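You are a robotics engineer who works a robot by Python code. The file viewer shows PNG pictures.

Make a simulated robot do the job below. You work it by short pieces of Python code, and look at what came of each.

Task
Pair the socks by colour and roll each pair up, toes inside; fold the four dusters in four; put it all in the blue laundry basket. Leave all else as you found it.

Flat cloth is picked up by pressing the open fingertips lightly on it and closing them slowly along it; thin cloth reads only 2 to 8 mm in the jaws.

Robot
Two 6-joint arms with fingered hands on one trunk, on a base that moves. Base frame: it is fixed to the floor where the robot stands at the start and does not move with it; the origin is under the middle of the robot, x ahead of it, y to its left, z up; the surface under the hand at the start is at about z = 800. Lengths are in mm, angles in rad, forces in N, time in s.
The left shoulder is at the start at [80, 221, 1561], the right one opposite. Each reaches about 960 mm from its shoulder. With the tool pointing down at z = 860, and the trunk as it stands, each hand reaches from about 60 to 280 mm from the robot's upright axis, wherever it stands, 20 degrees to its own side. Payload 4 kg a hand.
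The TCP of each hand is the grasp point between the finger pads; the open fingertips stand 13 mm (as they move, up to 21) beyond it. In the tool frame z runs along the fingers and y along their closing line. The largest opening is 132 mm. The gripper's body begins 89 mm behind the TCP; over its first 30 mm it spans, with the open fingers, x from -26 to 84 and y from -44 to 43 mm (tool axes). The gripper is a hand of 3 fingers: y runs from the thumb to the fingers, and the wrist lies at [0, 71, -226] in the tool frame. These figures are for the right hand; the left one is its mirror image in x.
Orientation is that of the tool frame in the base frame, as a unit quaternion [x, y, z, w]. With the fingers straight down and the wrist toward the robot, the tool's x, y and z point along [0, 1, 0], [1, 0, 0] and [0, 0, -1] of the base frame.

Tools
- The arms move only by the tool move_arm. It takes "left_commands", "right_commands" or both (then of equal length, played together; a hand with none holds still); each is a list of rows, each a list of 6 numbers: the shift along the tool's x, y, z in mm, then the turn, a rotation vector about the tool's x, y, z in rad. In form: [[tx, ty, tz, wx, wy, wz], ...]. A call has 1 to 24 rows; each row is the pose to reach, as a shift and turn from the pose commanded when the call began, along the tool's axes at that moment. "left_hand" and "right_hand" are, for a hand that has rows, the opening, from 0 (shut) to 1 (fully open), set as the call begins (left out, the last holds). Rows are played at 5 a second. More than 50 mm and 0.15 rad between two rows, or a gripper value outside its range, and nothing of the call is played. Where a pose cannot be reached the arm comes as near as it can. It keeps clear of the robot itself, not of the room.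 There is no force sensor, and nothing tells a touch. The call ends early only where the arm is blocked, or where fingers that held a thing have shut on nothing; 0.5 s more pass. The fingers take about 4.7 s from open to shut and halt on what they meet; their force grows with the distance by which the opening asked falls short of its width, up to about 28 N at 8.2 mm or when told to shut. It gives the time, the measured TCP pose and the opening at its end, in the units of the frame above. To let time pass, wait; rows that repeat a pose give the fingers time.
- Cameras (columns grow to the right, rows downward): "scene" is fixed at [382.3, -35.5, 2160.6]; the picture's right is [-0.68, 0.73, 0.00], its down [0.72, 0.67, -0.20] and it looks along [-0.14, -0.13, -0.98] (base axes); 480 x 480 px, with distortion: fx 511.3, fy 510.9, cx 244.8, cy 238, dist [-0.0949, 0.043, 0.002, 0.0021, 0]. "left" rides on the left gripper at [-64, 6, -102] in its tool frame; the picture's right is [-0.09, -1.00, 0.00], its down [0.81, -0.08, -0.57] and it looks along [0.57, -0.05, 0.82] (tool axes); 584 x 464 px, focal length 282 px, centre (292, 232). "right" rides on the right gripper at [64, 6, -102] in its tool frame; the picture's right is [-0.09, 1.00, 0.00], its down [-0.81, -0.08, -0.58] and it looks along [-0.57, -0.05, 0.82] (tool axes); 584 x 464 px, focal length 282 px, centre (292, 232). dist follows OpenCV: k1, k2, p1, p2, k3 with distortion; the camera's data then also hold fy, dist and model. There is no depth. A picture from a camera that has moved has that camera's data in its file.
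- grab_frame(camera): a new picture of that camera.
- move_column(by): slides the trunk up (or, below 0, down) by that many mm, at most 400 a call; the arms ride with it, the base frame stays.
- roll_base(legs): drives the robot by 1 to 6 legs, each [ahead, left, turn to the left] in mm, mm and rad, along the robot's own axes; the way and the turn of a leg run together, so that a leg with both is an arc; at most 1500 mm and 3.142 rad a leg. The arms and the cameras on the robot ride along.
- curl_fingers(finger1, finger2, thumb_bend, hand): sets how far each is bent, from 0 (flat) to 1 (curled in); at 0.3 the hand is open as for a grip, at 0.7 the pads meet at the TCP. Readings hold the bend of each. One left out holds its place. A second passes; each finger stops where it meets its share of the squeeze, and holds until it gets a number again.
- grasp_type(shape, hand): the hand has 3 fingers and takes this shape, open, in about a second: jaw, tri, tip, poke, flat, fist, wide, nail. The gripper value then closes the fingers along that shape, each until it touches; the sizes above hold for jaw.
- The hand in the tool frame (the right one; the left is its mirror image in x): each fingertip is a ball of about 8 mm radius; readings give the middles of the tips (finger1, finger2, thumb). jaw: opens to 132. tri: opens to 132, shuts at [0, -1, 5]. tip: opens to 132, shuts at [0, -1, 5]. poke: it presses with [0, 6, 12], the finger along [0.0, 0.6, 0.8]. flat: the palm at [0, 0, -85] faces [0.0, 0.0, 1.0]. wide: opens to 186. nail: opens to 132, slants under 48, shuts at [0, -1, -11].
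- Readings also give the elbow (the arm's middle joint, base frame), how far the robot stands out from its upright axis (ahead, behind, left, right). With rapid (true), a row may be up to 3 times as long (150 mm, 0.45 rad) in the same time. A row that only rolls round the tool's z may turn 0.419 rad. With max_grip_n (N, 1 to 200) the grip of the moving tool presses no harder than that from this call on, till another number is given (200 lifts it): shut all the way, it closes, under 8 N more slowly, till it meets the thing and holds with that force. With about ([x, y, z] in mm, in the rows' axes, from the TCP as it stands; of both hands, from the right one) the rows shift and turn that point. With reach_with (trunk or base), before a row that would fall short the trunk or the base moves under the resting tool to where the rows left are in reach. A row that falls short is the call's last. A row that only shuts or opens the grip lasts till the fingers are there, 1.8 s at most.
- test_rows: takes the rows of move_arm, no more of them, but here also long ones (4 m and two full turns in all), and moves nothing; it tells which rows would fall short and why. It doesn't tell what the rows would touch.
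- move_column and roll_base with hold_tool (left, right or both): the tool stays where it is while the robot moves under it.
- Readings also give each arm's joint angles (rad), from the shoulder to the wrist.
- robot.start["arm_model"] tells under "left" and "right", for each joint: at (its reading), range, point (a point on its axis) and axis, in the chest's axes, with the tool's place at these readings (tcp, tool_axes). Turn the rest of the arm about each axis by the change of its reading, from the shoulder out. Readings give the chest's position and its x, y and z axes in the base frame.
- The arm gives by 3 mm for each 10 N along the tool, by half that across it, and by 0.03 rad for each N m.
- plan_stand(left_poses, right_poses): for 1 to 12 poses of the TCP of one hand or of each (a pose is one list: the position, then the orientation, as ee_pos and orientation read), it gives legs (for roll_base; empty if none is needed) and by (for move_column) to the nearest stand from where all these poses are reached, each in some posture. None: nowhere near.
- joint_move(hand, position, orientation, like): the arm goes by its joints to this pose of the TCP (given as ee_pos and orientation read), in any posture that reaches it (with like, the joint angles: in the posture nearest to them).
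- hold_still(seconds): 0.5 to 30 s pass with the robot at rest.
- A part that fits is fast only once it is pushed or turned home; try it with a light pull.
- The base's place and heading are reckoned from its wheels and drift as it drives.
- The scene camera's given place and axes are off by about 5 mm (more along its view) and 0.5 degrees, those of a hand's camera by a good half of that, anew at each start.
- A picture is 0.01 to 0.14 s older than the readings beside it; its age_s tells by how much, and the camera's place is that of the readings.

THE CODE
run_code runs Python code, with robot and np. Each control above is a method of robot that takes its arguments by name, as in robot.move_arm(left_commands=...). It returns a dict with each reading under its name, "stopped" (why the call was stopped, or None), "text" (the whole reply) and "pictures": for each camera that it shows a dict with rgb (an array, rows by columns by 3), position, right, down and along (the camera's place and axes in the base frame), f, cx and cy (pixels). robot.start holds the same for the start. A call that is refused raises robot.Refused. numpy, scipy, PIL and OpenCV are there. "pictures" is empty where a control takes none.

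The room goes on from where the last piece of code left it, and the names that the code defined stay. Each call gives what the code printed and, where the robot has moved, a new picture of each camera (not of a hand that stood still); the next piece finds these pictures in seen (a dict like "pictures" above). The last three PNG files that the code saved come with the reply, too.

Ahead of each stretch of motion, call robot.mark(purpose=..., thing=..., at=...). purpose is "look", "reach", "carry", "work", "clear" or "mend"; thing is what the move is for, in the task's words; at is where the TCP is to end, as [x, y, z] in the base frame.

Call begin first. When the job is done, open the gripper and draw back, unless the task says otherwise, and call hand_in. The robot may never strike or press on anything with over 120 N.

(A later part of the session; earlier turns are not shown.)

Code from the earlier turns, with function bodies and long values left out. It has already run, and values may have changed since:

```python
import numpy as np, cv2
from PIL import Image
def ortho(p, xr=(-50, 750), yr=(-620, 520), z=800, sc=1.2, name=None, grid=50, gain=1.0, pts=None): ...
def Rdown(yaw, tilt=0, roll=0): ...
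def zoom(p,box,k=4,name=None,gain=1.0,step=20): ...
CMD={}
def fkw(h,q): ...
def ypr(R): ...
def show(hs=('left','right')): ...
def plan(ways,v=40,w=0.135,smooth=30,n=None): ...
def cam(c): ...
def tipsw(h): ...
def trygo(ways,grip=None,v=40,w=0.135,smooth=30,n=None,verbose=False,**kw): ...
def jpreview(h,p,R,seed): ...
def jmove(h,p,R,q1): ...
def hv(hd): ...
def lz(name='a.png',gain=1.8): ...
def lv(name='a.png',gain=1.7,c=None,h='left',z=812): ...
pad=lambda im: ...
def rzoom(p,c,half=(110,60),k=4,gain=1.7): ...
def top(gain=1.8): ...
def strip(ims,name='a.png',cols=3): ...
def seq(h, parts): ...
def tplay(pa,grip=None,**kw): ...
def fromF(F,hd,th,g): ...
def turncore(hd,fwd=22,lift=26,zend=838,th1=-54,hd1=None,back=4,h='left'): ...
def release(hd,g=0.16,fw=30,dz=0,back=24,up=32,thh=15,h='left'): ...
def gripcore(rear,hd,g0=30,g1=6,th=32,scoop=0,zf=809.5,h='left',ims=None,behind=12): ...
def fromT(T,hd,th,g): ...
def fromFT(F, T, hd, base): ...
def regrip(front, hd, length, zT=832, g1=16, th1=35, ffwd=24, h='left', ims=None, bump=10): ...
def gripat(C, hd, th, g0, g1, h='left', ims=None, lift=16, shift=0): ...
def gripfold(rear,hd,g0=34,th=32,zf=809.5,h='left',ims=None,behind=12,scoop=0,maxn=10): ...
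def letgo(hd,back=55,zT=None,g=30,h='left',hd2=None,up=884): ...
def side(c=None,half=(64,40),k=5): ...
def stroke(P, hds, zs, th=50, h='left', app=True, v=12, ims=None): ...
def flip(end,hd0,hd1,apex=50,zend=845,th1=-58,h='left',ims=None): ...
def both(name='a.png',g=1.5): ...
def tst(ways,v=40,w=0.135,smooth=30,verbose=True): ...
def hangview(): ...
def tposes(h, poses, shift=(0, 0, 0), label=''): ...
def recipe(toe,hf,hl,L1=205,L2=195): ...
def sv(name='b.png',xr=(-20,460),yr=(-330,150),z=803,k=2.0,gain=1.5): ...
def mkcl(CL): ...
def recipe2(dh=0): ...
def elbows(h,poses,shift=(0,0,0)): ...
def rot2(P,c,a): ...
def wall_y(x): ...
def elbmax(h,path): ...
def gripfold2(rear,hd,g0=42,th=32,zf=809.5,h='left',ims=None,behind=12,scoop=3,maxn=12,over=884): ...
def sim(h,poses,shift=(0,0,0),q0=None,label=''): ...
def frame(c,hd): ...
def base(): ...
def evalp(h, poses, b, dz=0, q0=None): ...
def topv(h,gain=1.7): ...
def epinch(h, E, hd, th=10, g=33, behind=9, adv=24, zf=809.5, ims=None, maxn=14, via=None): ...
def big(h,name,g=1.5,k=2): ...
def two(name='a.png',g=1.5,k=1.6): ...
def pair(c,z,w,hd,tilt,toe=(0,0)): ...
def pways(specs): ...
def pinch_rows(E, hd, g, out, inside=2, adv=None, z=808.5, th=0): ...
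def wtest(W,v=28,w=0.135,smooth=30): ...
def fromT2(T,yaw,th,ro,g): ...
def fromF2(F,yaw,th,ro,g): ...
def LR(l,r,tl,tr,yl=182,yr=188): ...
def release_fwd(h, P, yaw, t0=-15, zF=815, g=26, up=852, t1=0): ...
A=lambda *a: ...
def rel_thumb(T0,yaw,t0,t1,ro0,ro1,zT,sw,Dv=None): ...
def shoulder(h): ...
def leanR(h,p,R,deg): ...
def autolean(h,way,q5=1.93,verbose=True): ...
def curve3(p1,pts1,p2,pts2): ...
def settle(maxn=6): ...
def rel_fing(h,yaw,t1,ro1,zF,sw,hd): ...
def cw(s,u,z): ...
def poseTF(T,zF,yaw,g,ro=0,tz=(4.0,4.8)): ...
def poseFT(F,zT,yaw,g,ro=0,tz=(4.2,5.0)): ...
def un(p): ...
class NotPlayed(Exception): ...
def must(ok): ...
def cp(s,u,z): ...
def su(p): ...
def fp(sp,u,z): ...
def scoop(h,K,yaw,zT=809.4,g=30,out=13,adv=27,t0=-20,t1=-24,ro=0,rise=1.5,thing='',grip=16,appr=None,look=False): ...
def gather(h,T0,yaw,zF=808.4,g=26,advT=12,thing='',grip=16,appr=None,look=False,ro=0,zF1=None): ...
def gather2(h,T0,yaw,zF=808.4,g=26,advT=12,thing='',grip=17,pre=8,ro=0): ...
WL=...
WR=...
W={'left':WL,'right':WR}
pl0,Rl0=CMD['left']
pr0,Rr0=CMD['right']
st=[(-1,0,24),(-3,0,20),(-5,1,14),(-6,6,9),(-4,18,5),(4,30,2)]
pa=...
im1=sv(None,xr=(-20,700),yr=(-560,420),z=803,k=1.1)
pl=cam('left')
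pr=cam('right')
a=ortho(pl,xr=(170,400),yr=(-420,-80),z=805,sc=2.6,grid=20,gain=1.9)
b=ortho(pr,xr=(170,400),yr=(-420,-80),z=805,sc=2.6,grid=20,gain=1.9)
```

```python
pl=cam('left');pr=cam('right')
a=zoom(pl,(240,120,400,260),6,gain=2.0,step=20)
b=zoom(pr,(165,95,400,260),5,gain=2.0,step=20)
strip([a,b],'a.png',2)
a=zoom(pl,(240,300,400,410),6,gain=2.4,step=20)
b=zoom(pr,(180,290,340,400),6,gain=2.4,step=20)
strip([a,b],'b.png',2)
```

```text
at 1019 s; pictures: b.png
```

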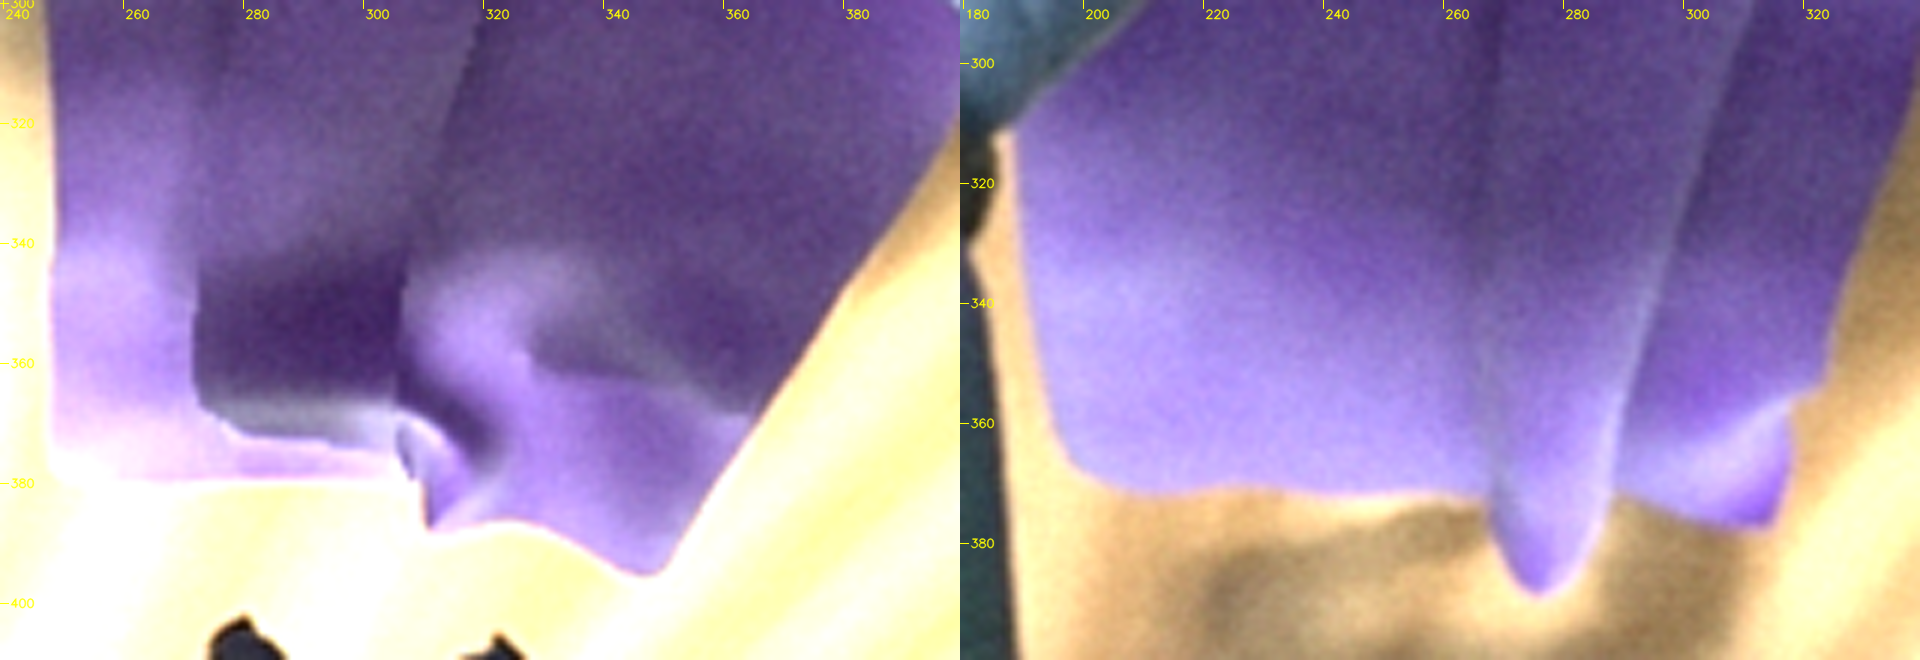

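View /workdir/runs/start0/a.png

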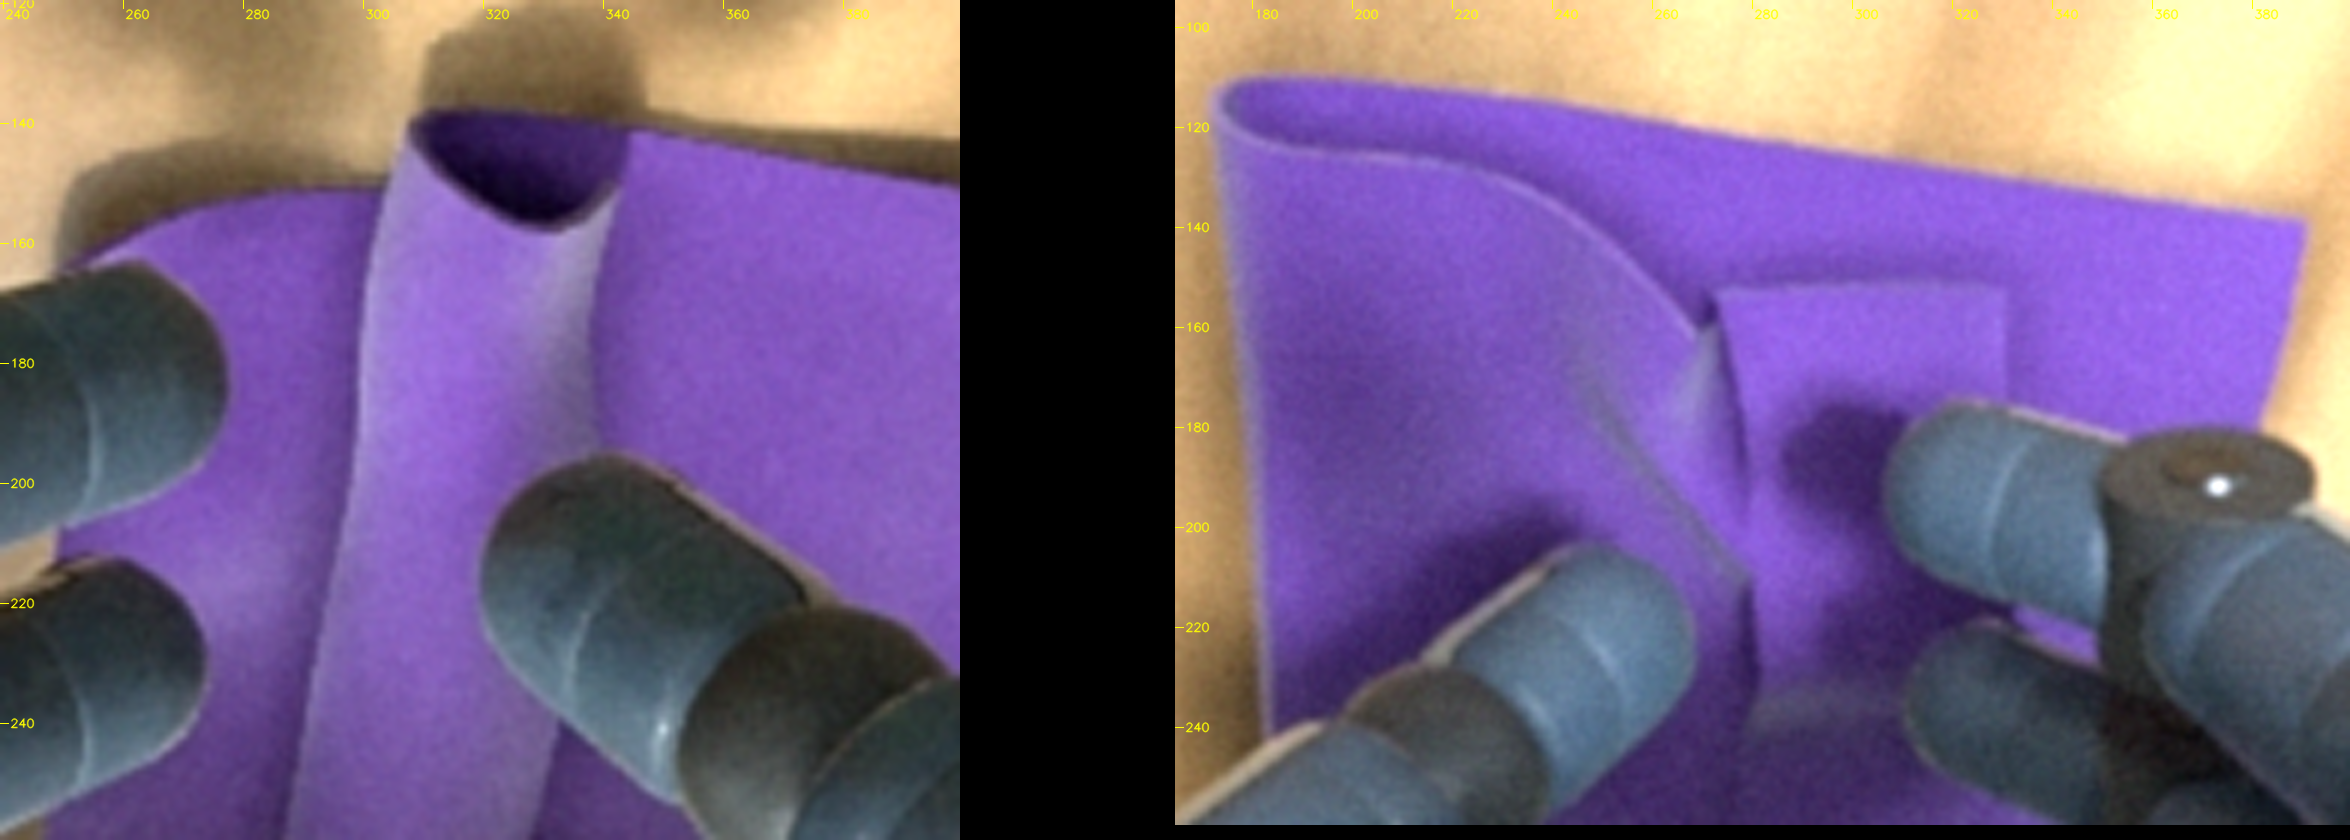

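```python
tz=(4.0,5.4)
TL=A(317,-158,811.3);TR=A(339,-326,811.6);yl,yr_=183,186
PL,RL=poseTF(TL,813.0,yl,18,0,tz);PR,RR=poseTF(TR,813.2,yr_,14,0,tz)
print(PL,ypr(RL),PR,ypr(RR))
robot.mark(purpose='reach',thing='purple duster',at=PL.tolist())
must(trygo({'left':[(PL+A(-8,0,30),RL),(PL+A(0,0,12),RL),(PL,RL)],'right':[(PR+A(-6,0,30),RR),(PR+A(0,0,12),RR),(PR,RR)]},{'right':14/132},v=22,smooth=12))
show();print(np.round(tipsw('left'),1),np.round(tipsw('right'),1))
strip([topv('left',2.0),topv('right',2.0)],'a.png',2)
```

```text
[ 299.4491147  -158.91980292  816.87856503] [-177.    -5.1    0. ] [ 323.54731269 -327.62414288  817.12961255] [-174.    -5.6    0. ]
right n 5 err 80.9@4 margin 0.00 dq 0.13 step 18 0.097 zmin 817 wrist xmax 278 ymax -332 zmin 1050 qend [-0.2, 0.03, 1.48, -0.07, -0.91, 3.0]
NOT PLAYED: ['right hand would fall short: row 2, 3, 4, 5 (row 2: joint 6 at its end (1 is at the shoulder); short by 13.0 mm and 0.07 rad; another posture of the arm reaches the last pose; with reach_with the robot looks for a place from which the rows are in reach)']
Traceback (most recent call last):
  File "code355", line 7, in <module>
    must(trygo({'left':[(PL+A(-8,0,30),RL),(PL+A(0,0,12),RL),(PL,RL)],'right':[(PR+A(-6,0,30),RR),(PR+A(0,0,12),RR),(PR,RR)]},{'right':14/132},v=22,smooth=12))
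    ~~~~^^^^^^^^^^^^^^^^^^^^^^^^^^^^^^^^^^^^^^^^^^^^^^^^^^^^^^^^^^^^^^^^^^^^^^^^^^^^^^^^^^^^^^^^^^^^^^^^^^^^^^^^^^^^^^^^^^^^^^^^^^^^^^^^^^^^^^^^^^^^^^^^^^^^^^^
  File "code297", line 3, in must
    if not ok: raise NotPlayed('motion not played or stopped')
               ^^^^^^^^^^^^^^^^^^^^^^^^^^^^^^^^^^^^^^^^^^^^^^^
NotPlayed: motion not played or stopped
at 1019 s; pictures: scene
```

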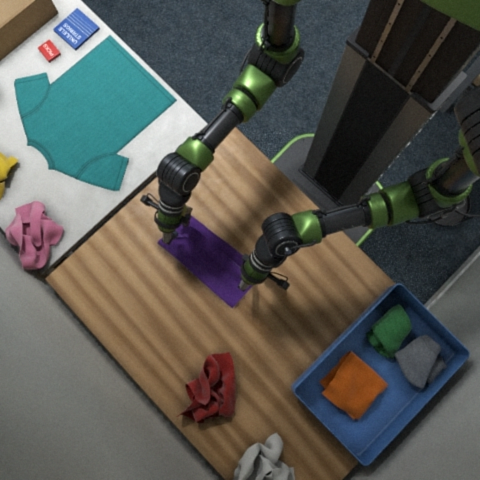

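```python
TR=A(337,-312,811.6);yr_=199
PR,RR=poseTF(TR,813.2,yr_,14,0,tz)
robot.mark(purpose='reach',thing='purple duster',at=PL.tolist())
must(trygo({'left':[(PL+A(-8,0,30),RL),(PL+A(0,0,12),RL),(PL,RL)],'right':[(PR+A(-6,0,30),RR),(PR+A(0,0,12),RR),(PR,RR)]},{'right':14/132},v=22,smooth=12))
show();print(np.round(tipsw('left'),1),np.round(tipsw('right'),1))
strip([topv('left',2.0),topv('right',2.0)],'a.png',2)
```

```text
t 1020.9 stopped None chest [-176.9, -189.1, 1481.3]
left [ 298.7 -159.4  817.2] [-177.    -5.2    0.4] cmd [ 299.4 -158.9  816.9] gap 18.0 q [-0.5, 0.05, 1.46, -0.36, -1.0, -2.46] tips [[-12.0, 17.1, 5.2], [11.6, 17.6, 6.7], [0.1, -18.3, 3.6]]
right [ 321.7 -316.8  818.6] [-1.608e+02 -5.600e+00 -1.000e-01] cmd [ 322.3 -317.1  817.1] gap 15.5 q [-0.21, 0.01, 1.5, 0.09, -0.92, 2.98] tips [[11.8, 15.4, 5.3], [-12.6, 15.1, 5.1], [0.6, -15.8, 3.6]]
[[ 280.6 -148.4  813.5]
 [ 281.2 -172.   812.2]
 [ 316.6 -158.6  812. ]] [[ 310.6 -333.1  814.8]
 [ 302.9 -310.   815. ]
 [ 336.4 -312.3  813.5]]
at 1021 s; pictures: scene, right, left, a.png
```

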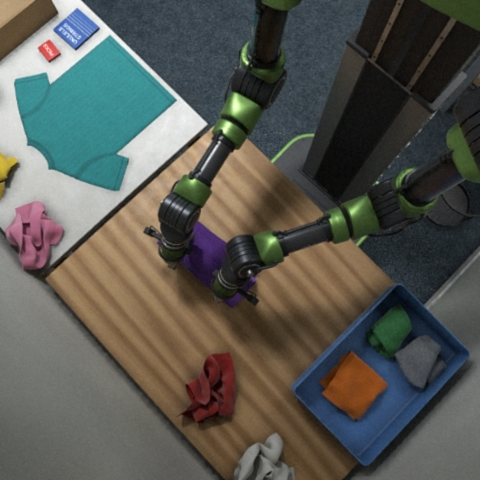

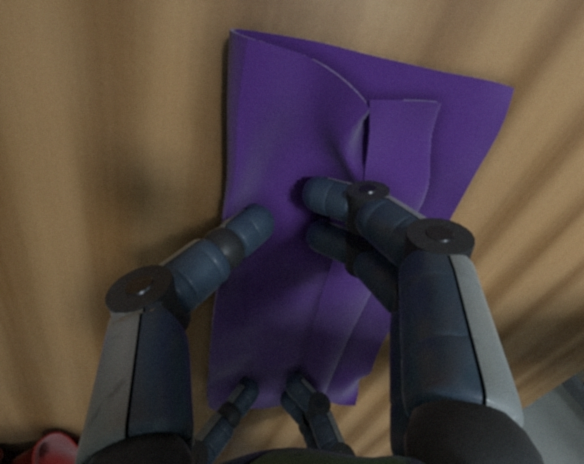

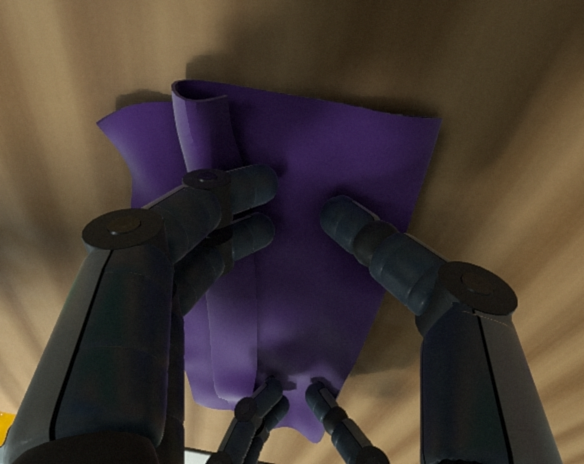

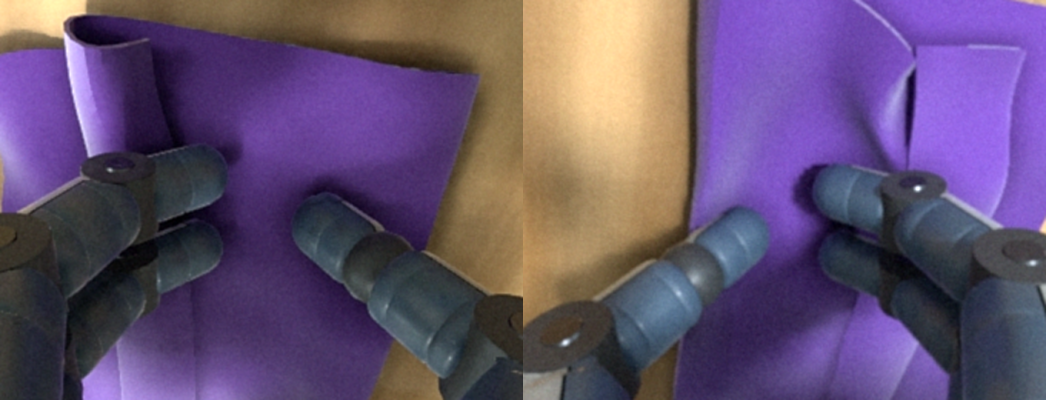

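```python
n=14
rl=[poseTF(TL,813.3,yl,min(86,18+5.6*(i+1)),0,tz) for i in range(n)]
rr=[poseTF(TR,813.2,yr_,min(92,15.5+5.6*(i+1)),0,tz) for i in range(n)]
robot.mark(purpose='work',thing='purple duster',at=rl[-1][0].tolist())
must(tplay({'left':rl,'right':rr},{'left':86/132,'right':92/132}))
show();print(np.round(tipsw('left'),1),np.round(tipsw('right'),1))
two('a.png',1.9,1.4)
```

```text
t 1024.1 stopped None chest [-177.2, -189.2, 1481.2]
left [ 264.6 -161.6  817.5] [-177.1   -2.3    0.3] cmd [ 265.2 -160.7  817. ] gap 85.5 q [-0.57, -0.05, 1.56, -0.44, -0.99, -2.37] tips [[-11.4, 51.1, 5.5], [12.4, 50.8, 5.2], [0.4, -51.9, 4.2]]
right [ 285.5 -329.8  818.5] [-1.609e+02 -1.600e+00 -1.000e-01] cmd [ 285.1 -329.9  817.1] gap 91.5 q [-0.19, -0.13, 1.64, 0.13, -0.85, 2.94] tips [[12.4, 53.6, 5.6], [-12.2, 55.0, 5.4], [0.0, -56.2, 3.6]]
[[ 212.8 -152.8  814. ]
 [ 214.3 -176.6  814.4]
 [ 316.2 -159.4  811.2]] [[ 238.8 -359.1  814.4]
 [ 229.4 -336.3  814.7]
 [ 338.5 -311.4  813.3]]
at 1024 s; pictures: scene, right, left, a.png
```

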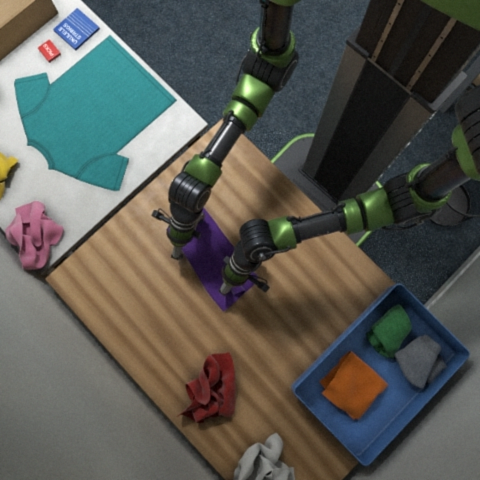

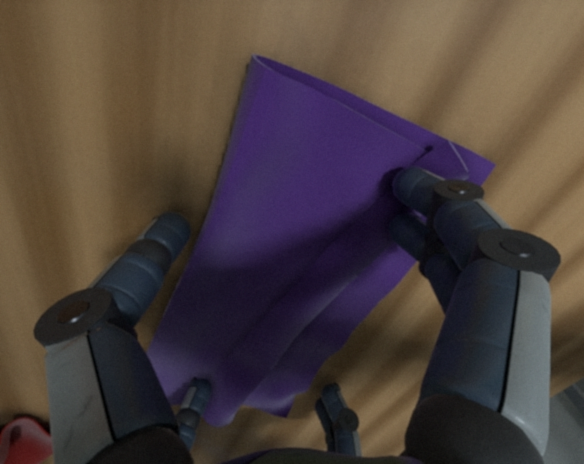

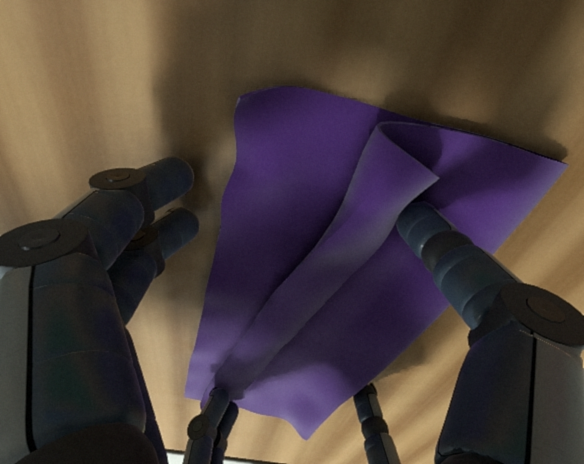

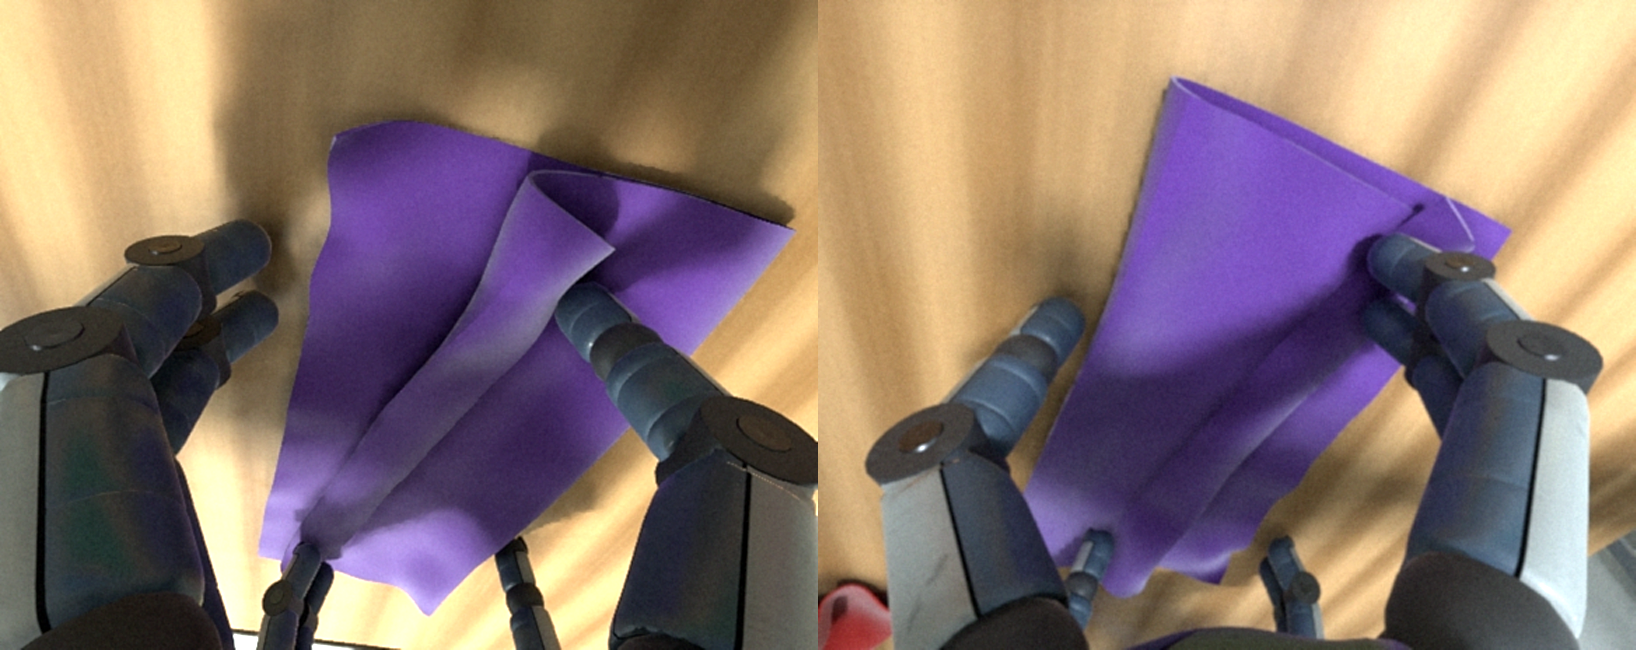

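```python
pl=cam('left');pr=cam('right')
a=ortho(pl,xr=(160,400),yr=(-420,-80),z=805,sc=2.6,grid=20,gain=1.9,pts=tipsw('left')+tipsw('right'))
b=ortho(pr,xr=(160,400),yr=(-420,-80),z=805,sc=2.6,grid=20,gain=1.9,pts=tipsw('left')+tipsw('right'))
Image.fromarray(np.hstack([a,b])).save('c.png')
a=zoom(pl,(225,70,575,300),3,gain=2.2,step=20)
b=zoom(pr,(340,100,520,300),4,gain=2.2,step=20)
strip([a,b],'d.png',2)
sv('b.png',xr=(100,440),yr=(-460,-40),k=2.4)
```

```text
at 1024 s; pictures: c.png, b.png
```

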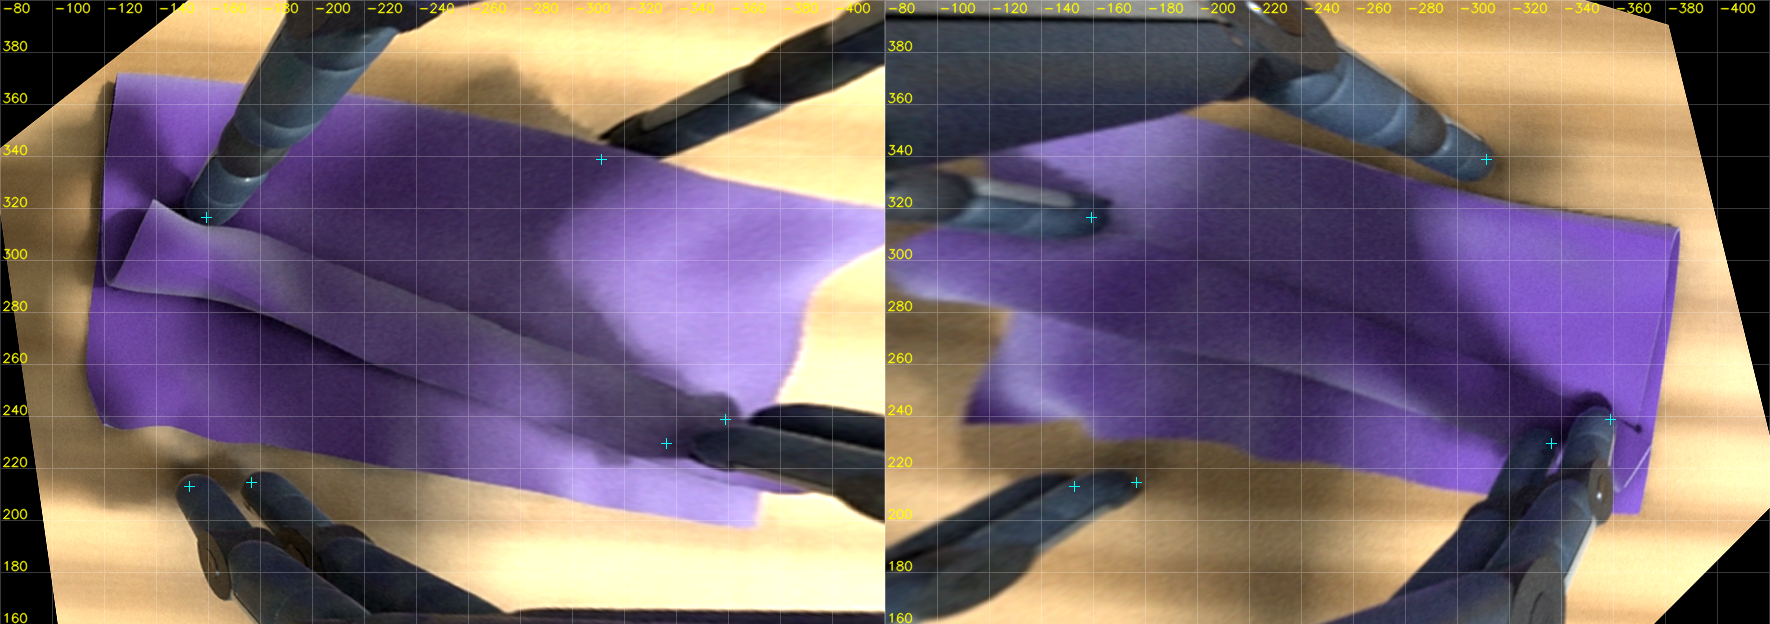

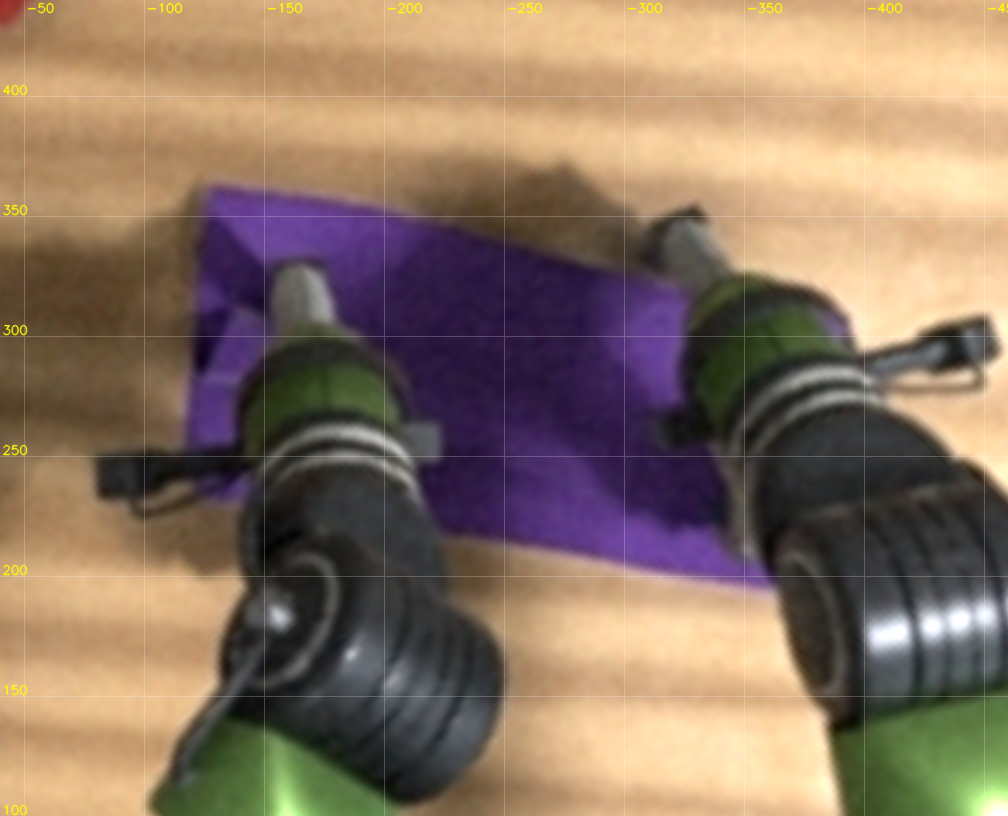

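View /workdir/runs/start0/d.png

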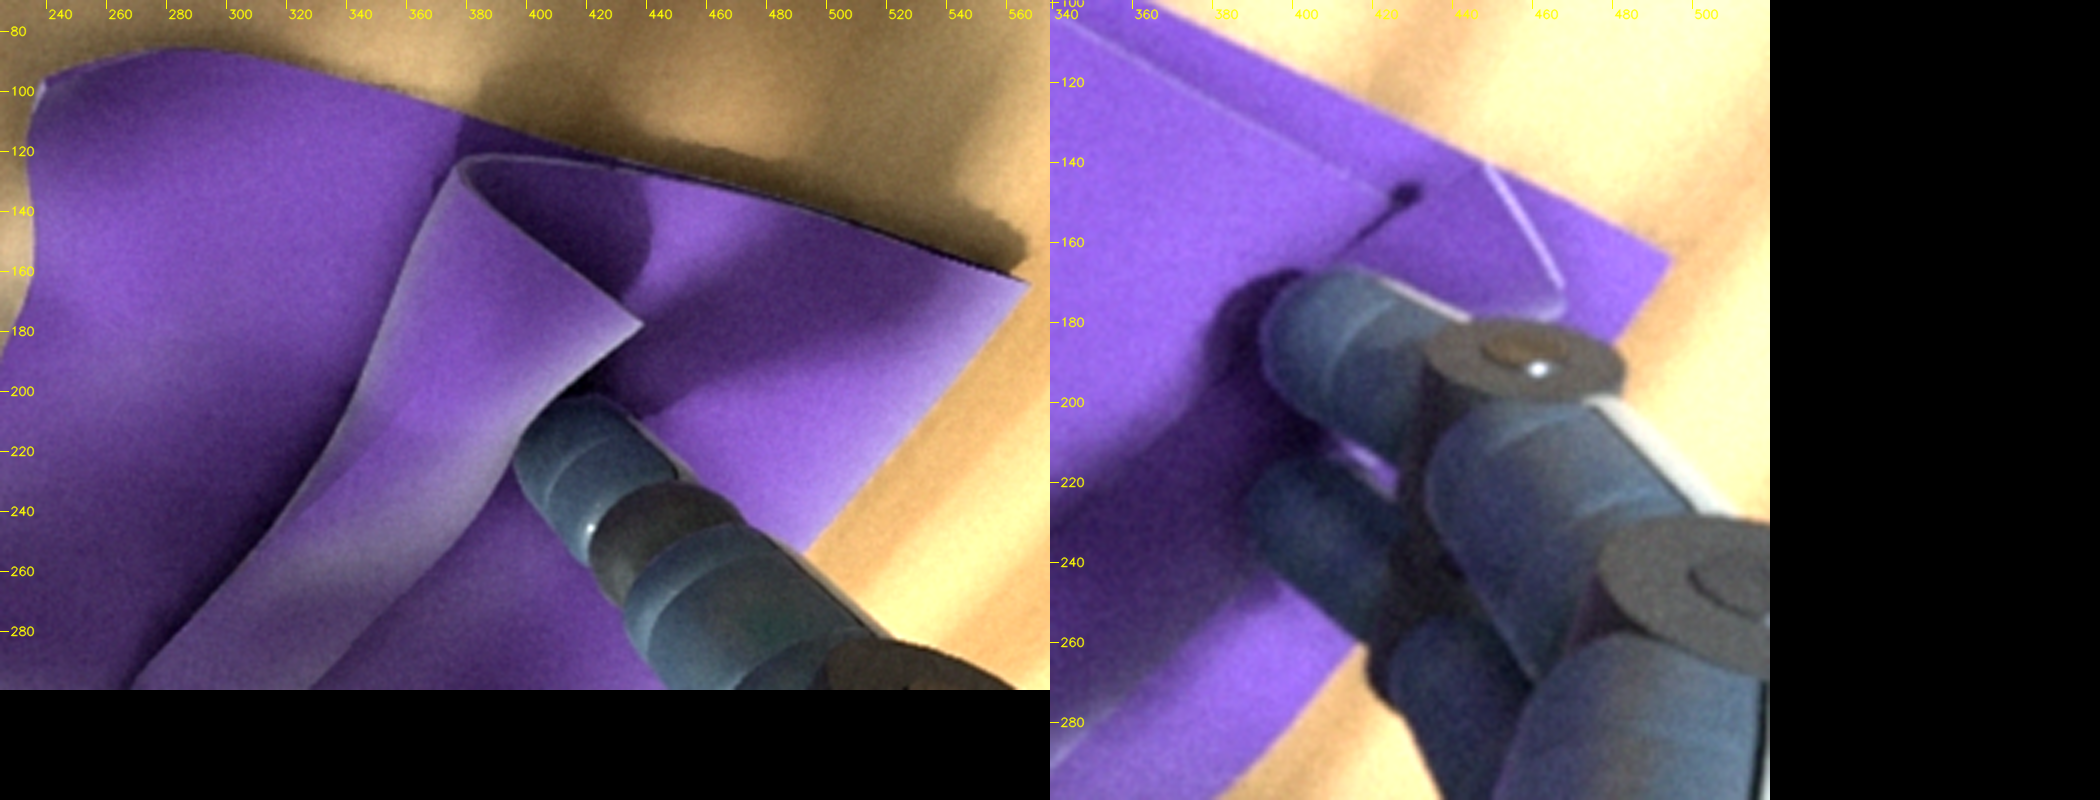

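```python
n=17
rl=[]
Tx=[316.5]*9+[314,310,305.5,301.5,299,298.5,298.5,298.5]
Tz=[811.5]*7+[812,812.8,813,813.2,814.5,817,819.5,820.5,820.5,820.5]
for i in range(n):
    g=max(-2,85.5-5.6*(i+1))
    zF=min(822.5,814+2.2*(i+1)); zF=min(zF,Tz[i]+(g+17)*0.22+0.5) if i>8 else zF
    if i>=14: zF=821.5
    rl.append(poseTF(A(Tx[i],-159,Tz[i]),zF,183,g,0,tz))
print([ (np.round(p,0).tolist(),ypr(R)[1]) for p,R in rl])
# right: lift, close to 14, go to the new start
PR2,RR2=poseTF(A(300,-322,828),829.5,199,14,0,tz)
p0,R0=CMD['right']
rr=plan({'right':[(p0+A(0,0,14),R0),(PR2+A(0,0,6),RR2)]},smooth=10,n=n)['right']
robot.mark(purpose='mend',thing='purple duster',at=rl[-1][0].tolist())
must(tplay({'left':rl,'right':rr},{'left':0,'right':14/132},max_grip_n=16))
show();print(np.round(tipsw('left'),1),np.round(tipsw('right'),1))
two('a.png',1.9,1.4)
```

```text
[([268.0, -162.0, 819.0], np.float64(-3.6)), ([271.0, -161.0, 820.0], np.float64(-5.2)), ([274.0, -161.0, 821.0], np.float64(-7.0)), ([277.0, -161.0, 822.0], np.float64(-8.9)), ([280.0, -161.0, 822.0], np.float64(-9.6)), ([283.0, -161.0, 822.0], np.float64(-10.4)), ([286.0, -161.0, 822.0], np.float64(-11.3)), ([289.0, -160.0, 822.0], np.float64(-11.9)), ([291.0, -160.0, 822.0], np.float64(-12.3)), ([292.0, -160.0, 822.0], np.float64(-13.6)), ([291.0, -160.0, 823.0], np.float64(-15.2)), ([289.0, -160.0, 823.0], np.float64(-15.4)), ([288.0, -160.0, 824.0], np.float64(-13.4)), ([287.0, -160.0, 826.0], np.float64(-10.5)), ([289.0, -159.0, 826.0], np.float64(-7.5)), ([291.0, -159.0, 826.0], np.float64(-9.2)), ([291.0, -159.0, 826.0], np.float64(-9.2))]
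t 1028.1 stopped None chest [-177.1, -189.3, 1481.3]
left [ 290.9 -160.1  826. ] [-177.    -9.3    0.3] cmd [ 291.3 -159.4  825.7] gap 0.0 q [-0.49, 0.06, 1.48, -0.3, -1.09, -2.51] tips [[-12.3, 5.3, 5.7], [12.1, 3.8, 5.5], [-0.1, -6.2, 5.0]]
right [ 285.3 -327.1  840.6] [-160.9   -5.3    0.3] cmd [ 285.3 -327.1  839.5] gap 14.0 q [-0.2, -0.1, 1.69, 0.09, -0.99, 2.98] tips [[11.7, 15.0, 4.9], [-11.7, 15.0, 4.9], [-0.3, -16.4, 4.8]]
[[ 284.1 -148.2  821.2]
 [ 286.9 -172.5  821.3]
 [ 296.2 -159.8  820.1]] [[ 274.6 -343.2  837.2]
 [ 266.9 -321.1  837.1]
 [ 300.2 -321.6  834.3]]
at 1028 s; pictures: scene, right, left, a.png
```

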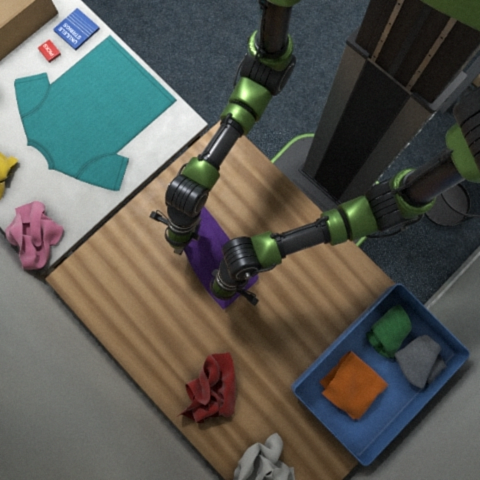

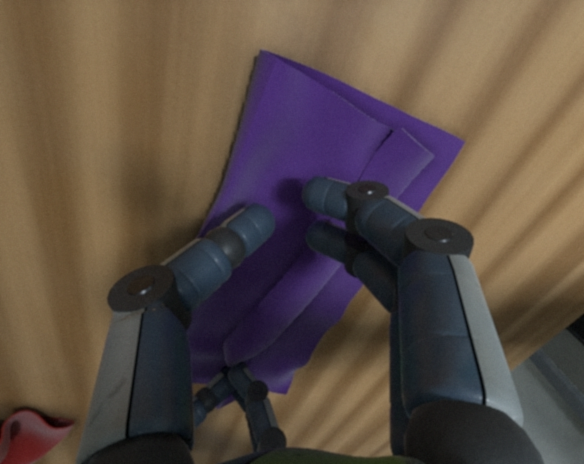

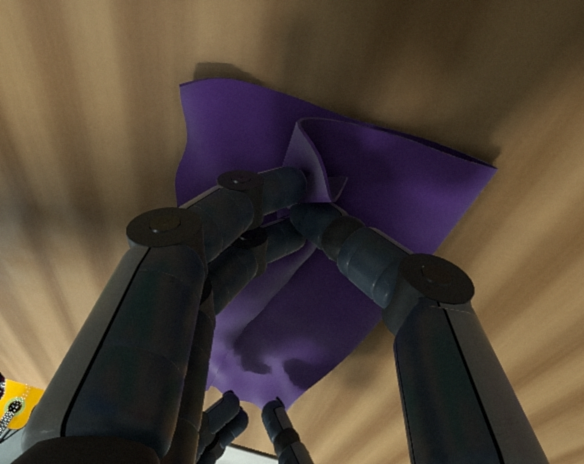

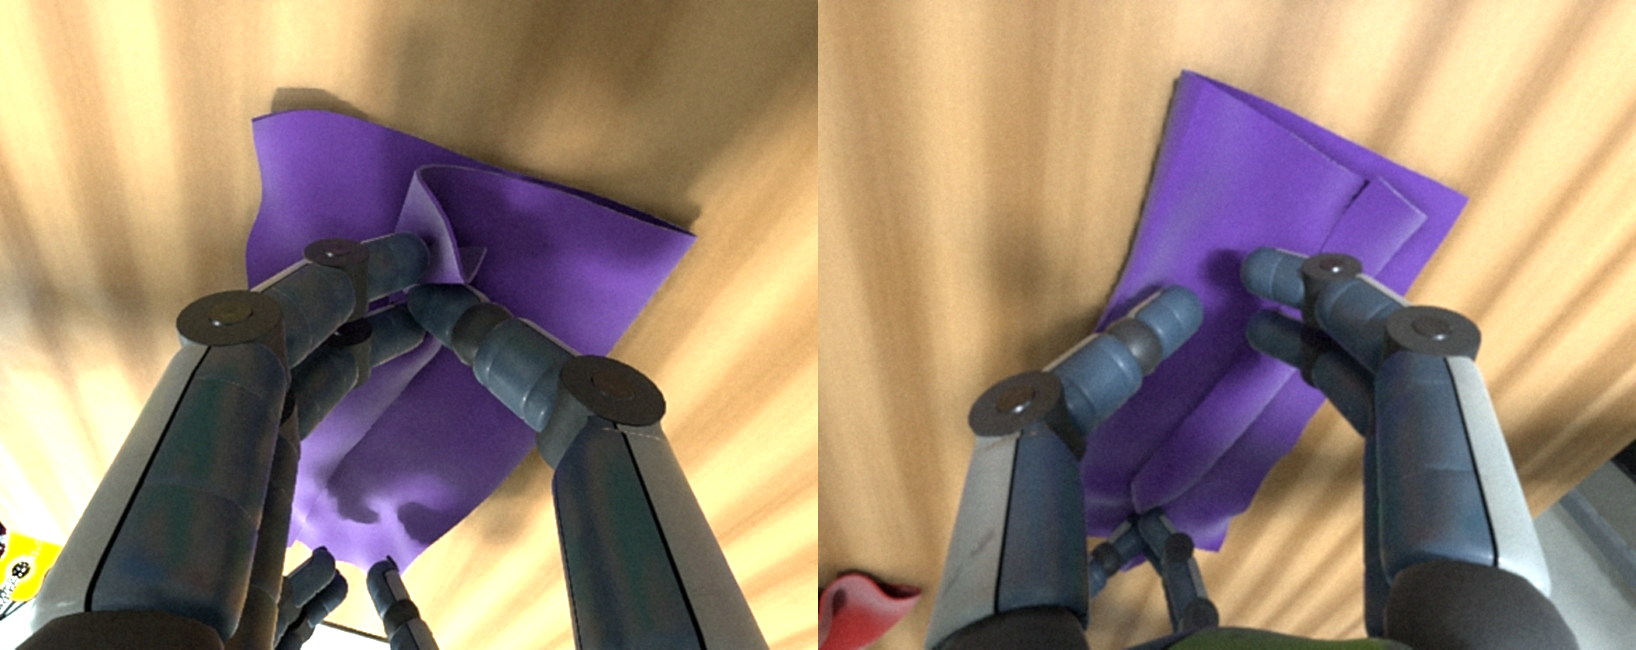

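```python
pl=cam('left');pr=cam('right')
a=zoom(pl,(240,100,400,290),5,gain=2.8,step=20)
b=zoom(pr,(190,310,300,400),9,gain=2.6,step=20)
strip([a,b],'d.png',2)
a=ortho(pl,xr=(160,400),yr=(-420,-80),z=805,sc=2.6,grid=20,gain=1.9,pts=tipsw('left')+tipsw('right'))
b=ortho(pr,xr=(160,400),yr=(-420,-80),z=805,sc=2.6,grid=20,gain=1.9,pts=tipsw('left')+tipsw('right'))
Image.fromarray(np.hstack([a,b])).save('c.png')
```

```text
at 1028 s; pictures: d.png, c.png
```

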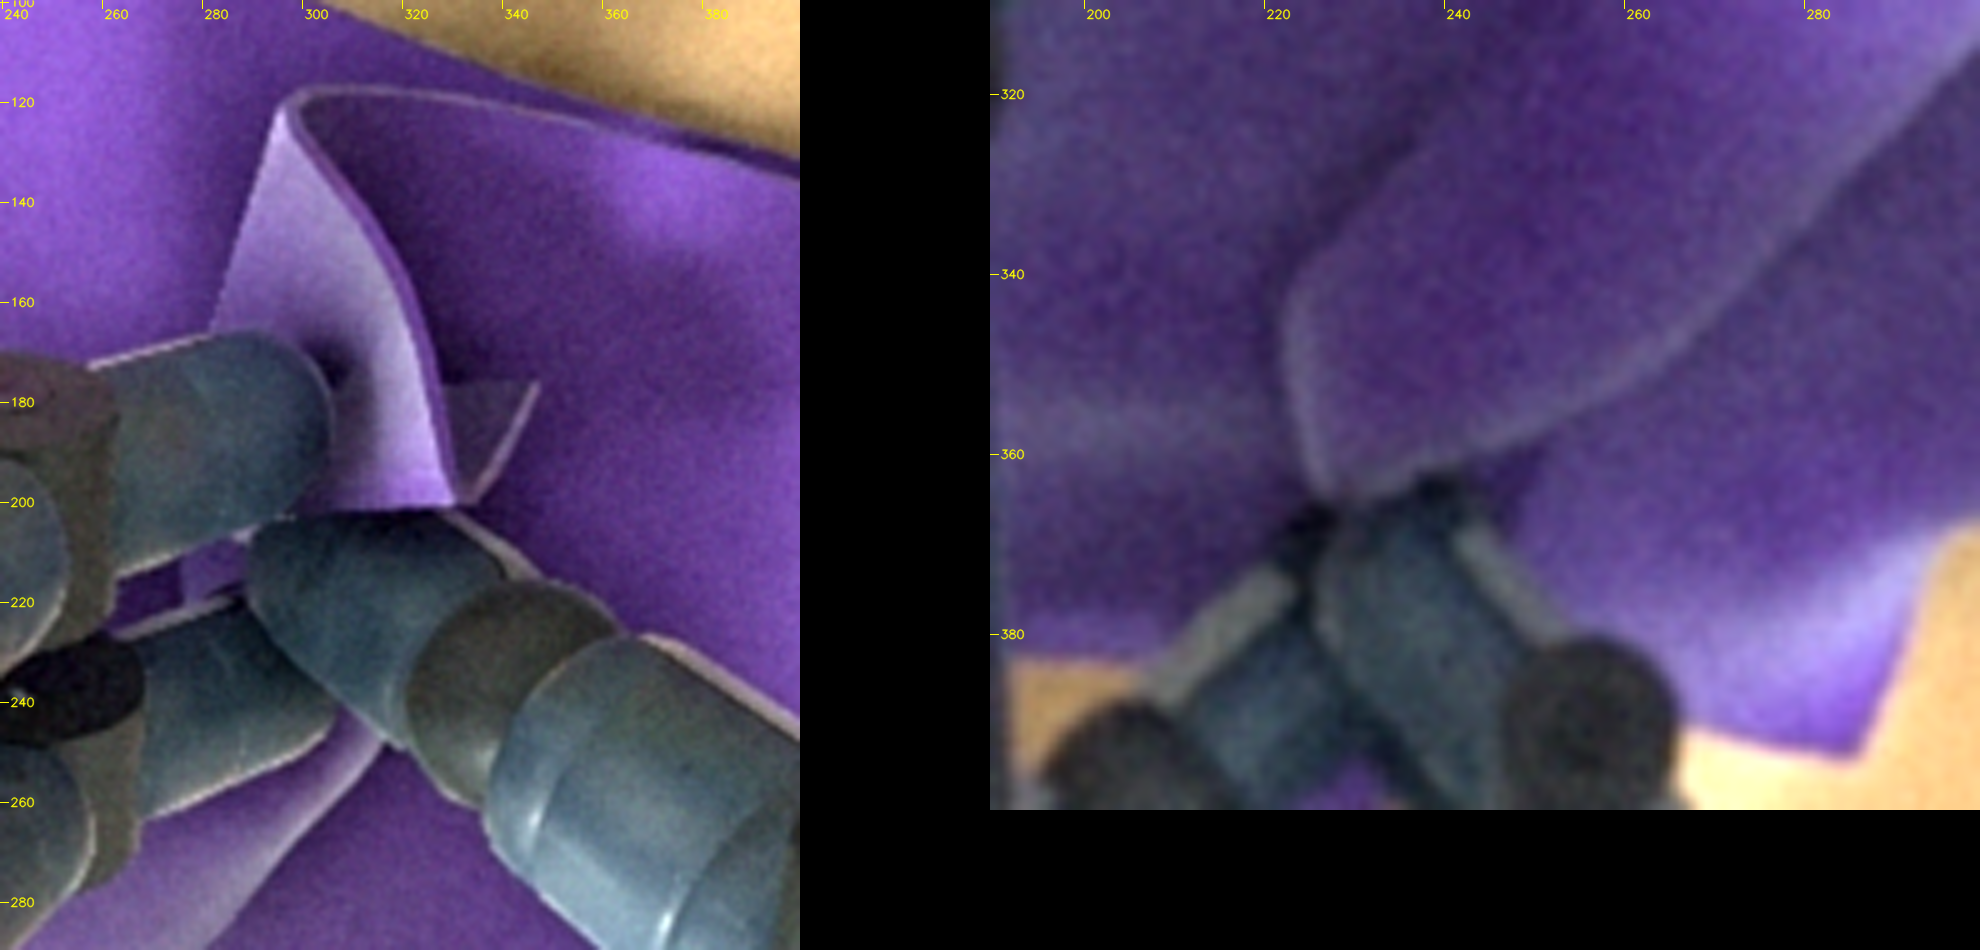

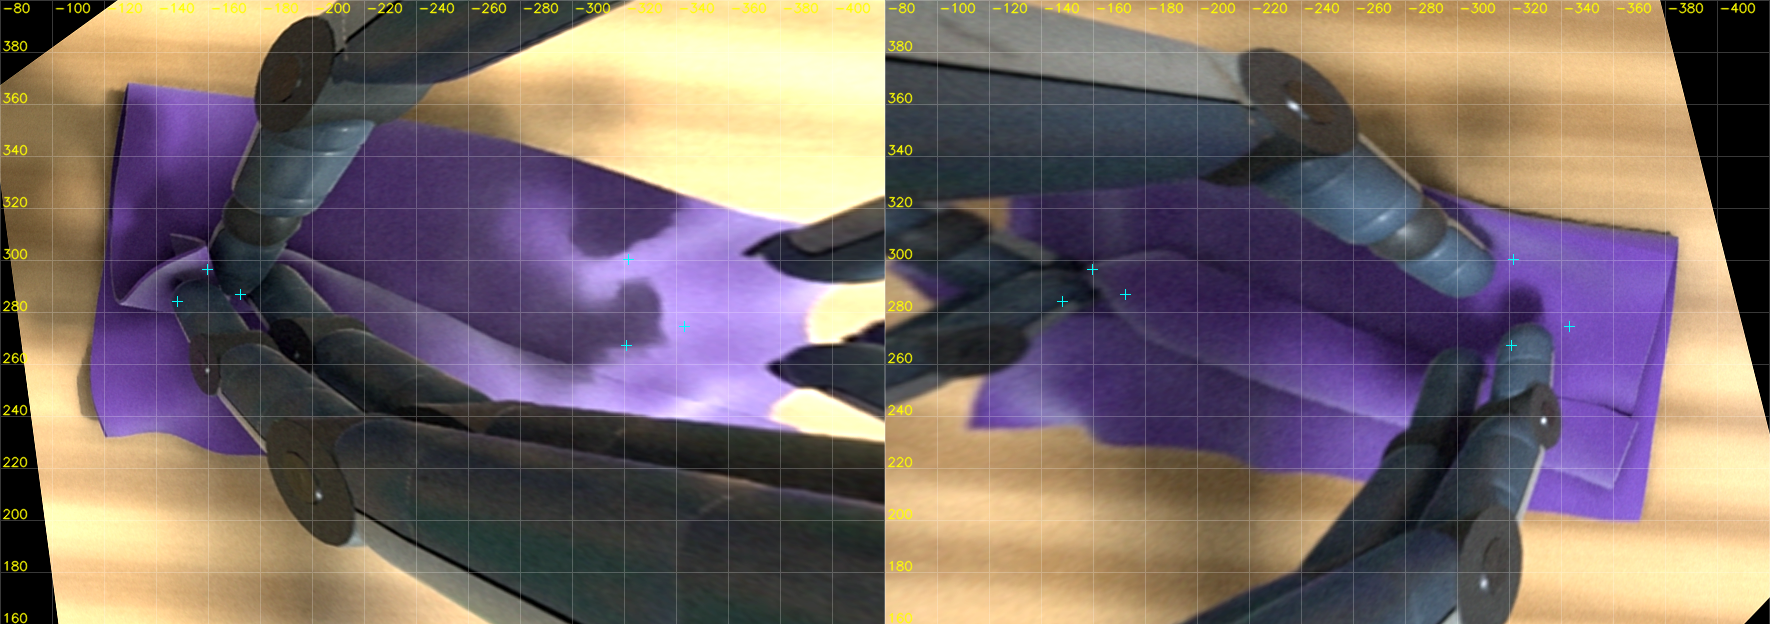

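```python
TR=A(297.5,-323,810.0)
PR,RR=poseTF(TR,812.6,199,14,0,(4.8,4.9))
p0,R0=CMD['left']
robot.mark(purpose='mend',thing='purple duster',at=PR.tolist())
must(trygo({'right':[(PR+A(0,0,10),RR),(PR,RR)],'left':[(p0+A(-8,0,4),Rdown(183,-3)),(p0+A(-20,0,5),Rdown(183,4))]},v=10,smooth=8))
show();print(np.round(tipsw('left'),1),np.round(tipsw('right'),1))
two('a.png',1.9,1.4)
```

```text
t 1029.7 stopped None chest [-177.1, -189.2, 1481.3]
left [ 270.7 -160.2  831. ] [-177.     4.     0.5] cmd [ 271.3 -159.4  830.7] gap 0.0 q [-0.6, -0.1, 1.62, -0.54, -0.95, -2.29] tips [[-12.3, 5.3, 5.7], [12.5, 1.2, 3.9], [0.6, -4.2, 5.2]]
right [ 282.6 -327.6  817.7] [-1.608e+02 -5.000e+00 -1.000e-01] cmd [ 282.8 -328.1  816.2] gap 14.0 q [-0.2, -0.1, 1.62, 0.1, -0.92, 2.97] tips [[11.7, 15.0, 4.9], [-11.7, 15.0, 4.9], [-0.3, -16.4, 4.8]]
[[ 265.2 -148.2  824.8]
 [ 270.4 -172.8  827.1]
 [ 275.3 -160.6  826.1]] [[ 271.9 -343.7  814.1]
 [ 264.2 -321.6  814.1]
 [ 297.5 -322.1  811.5]]
at 1030 s; pictures: scene, right, left, a.png
```

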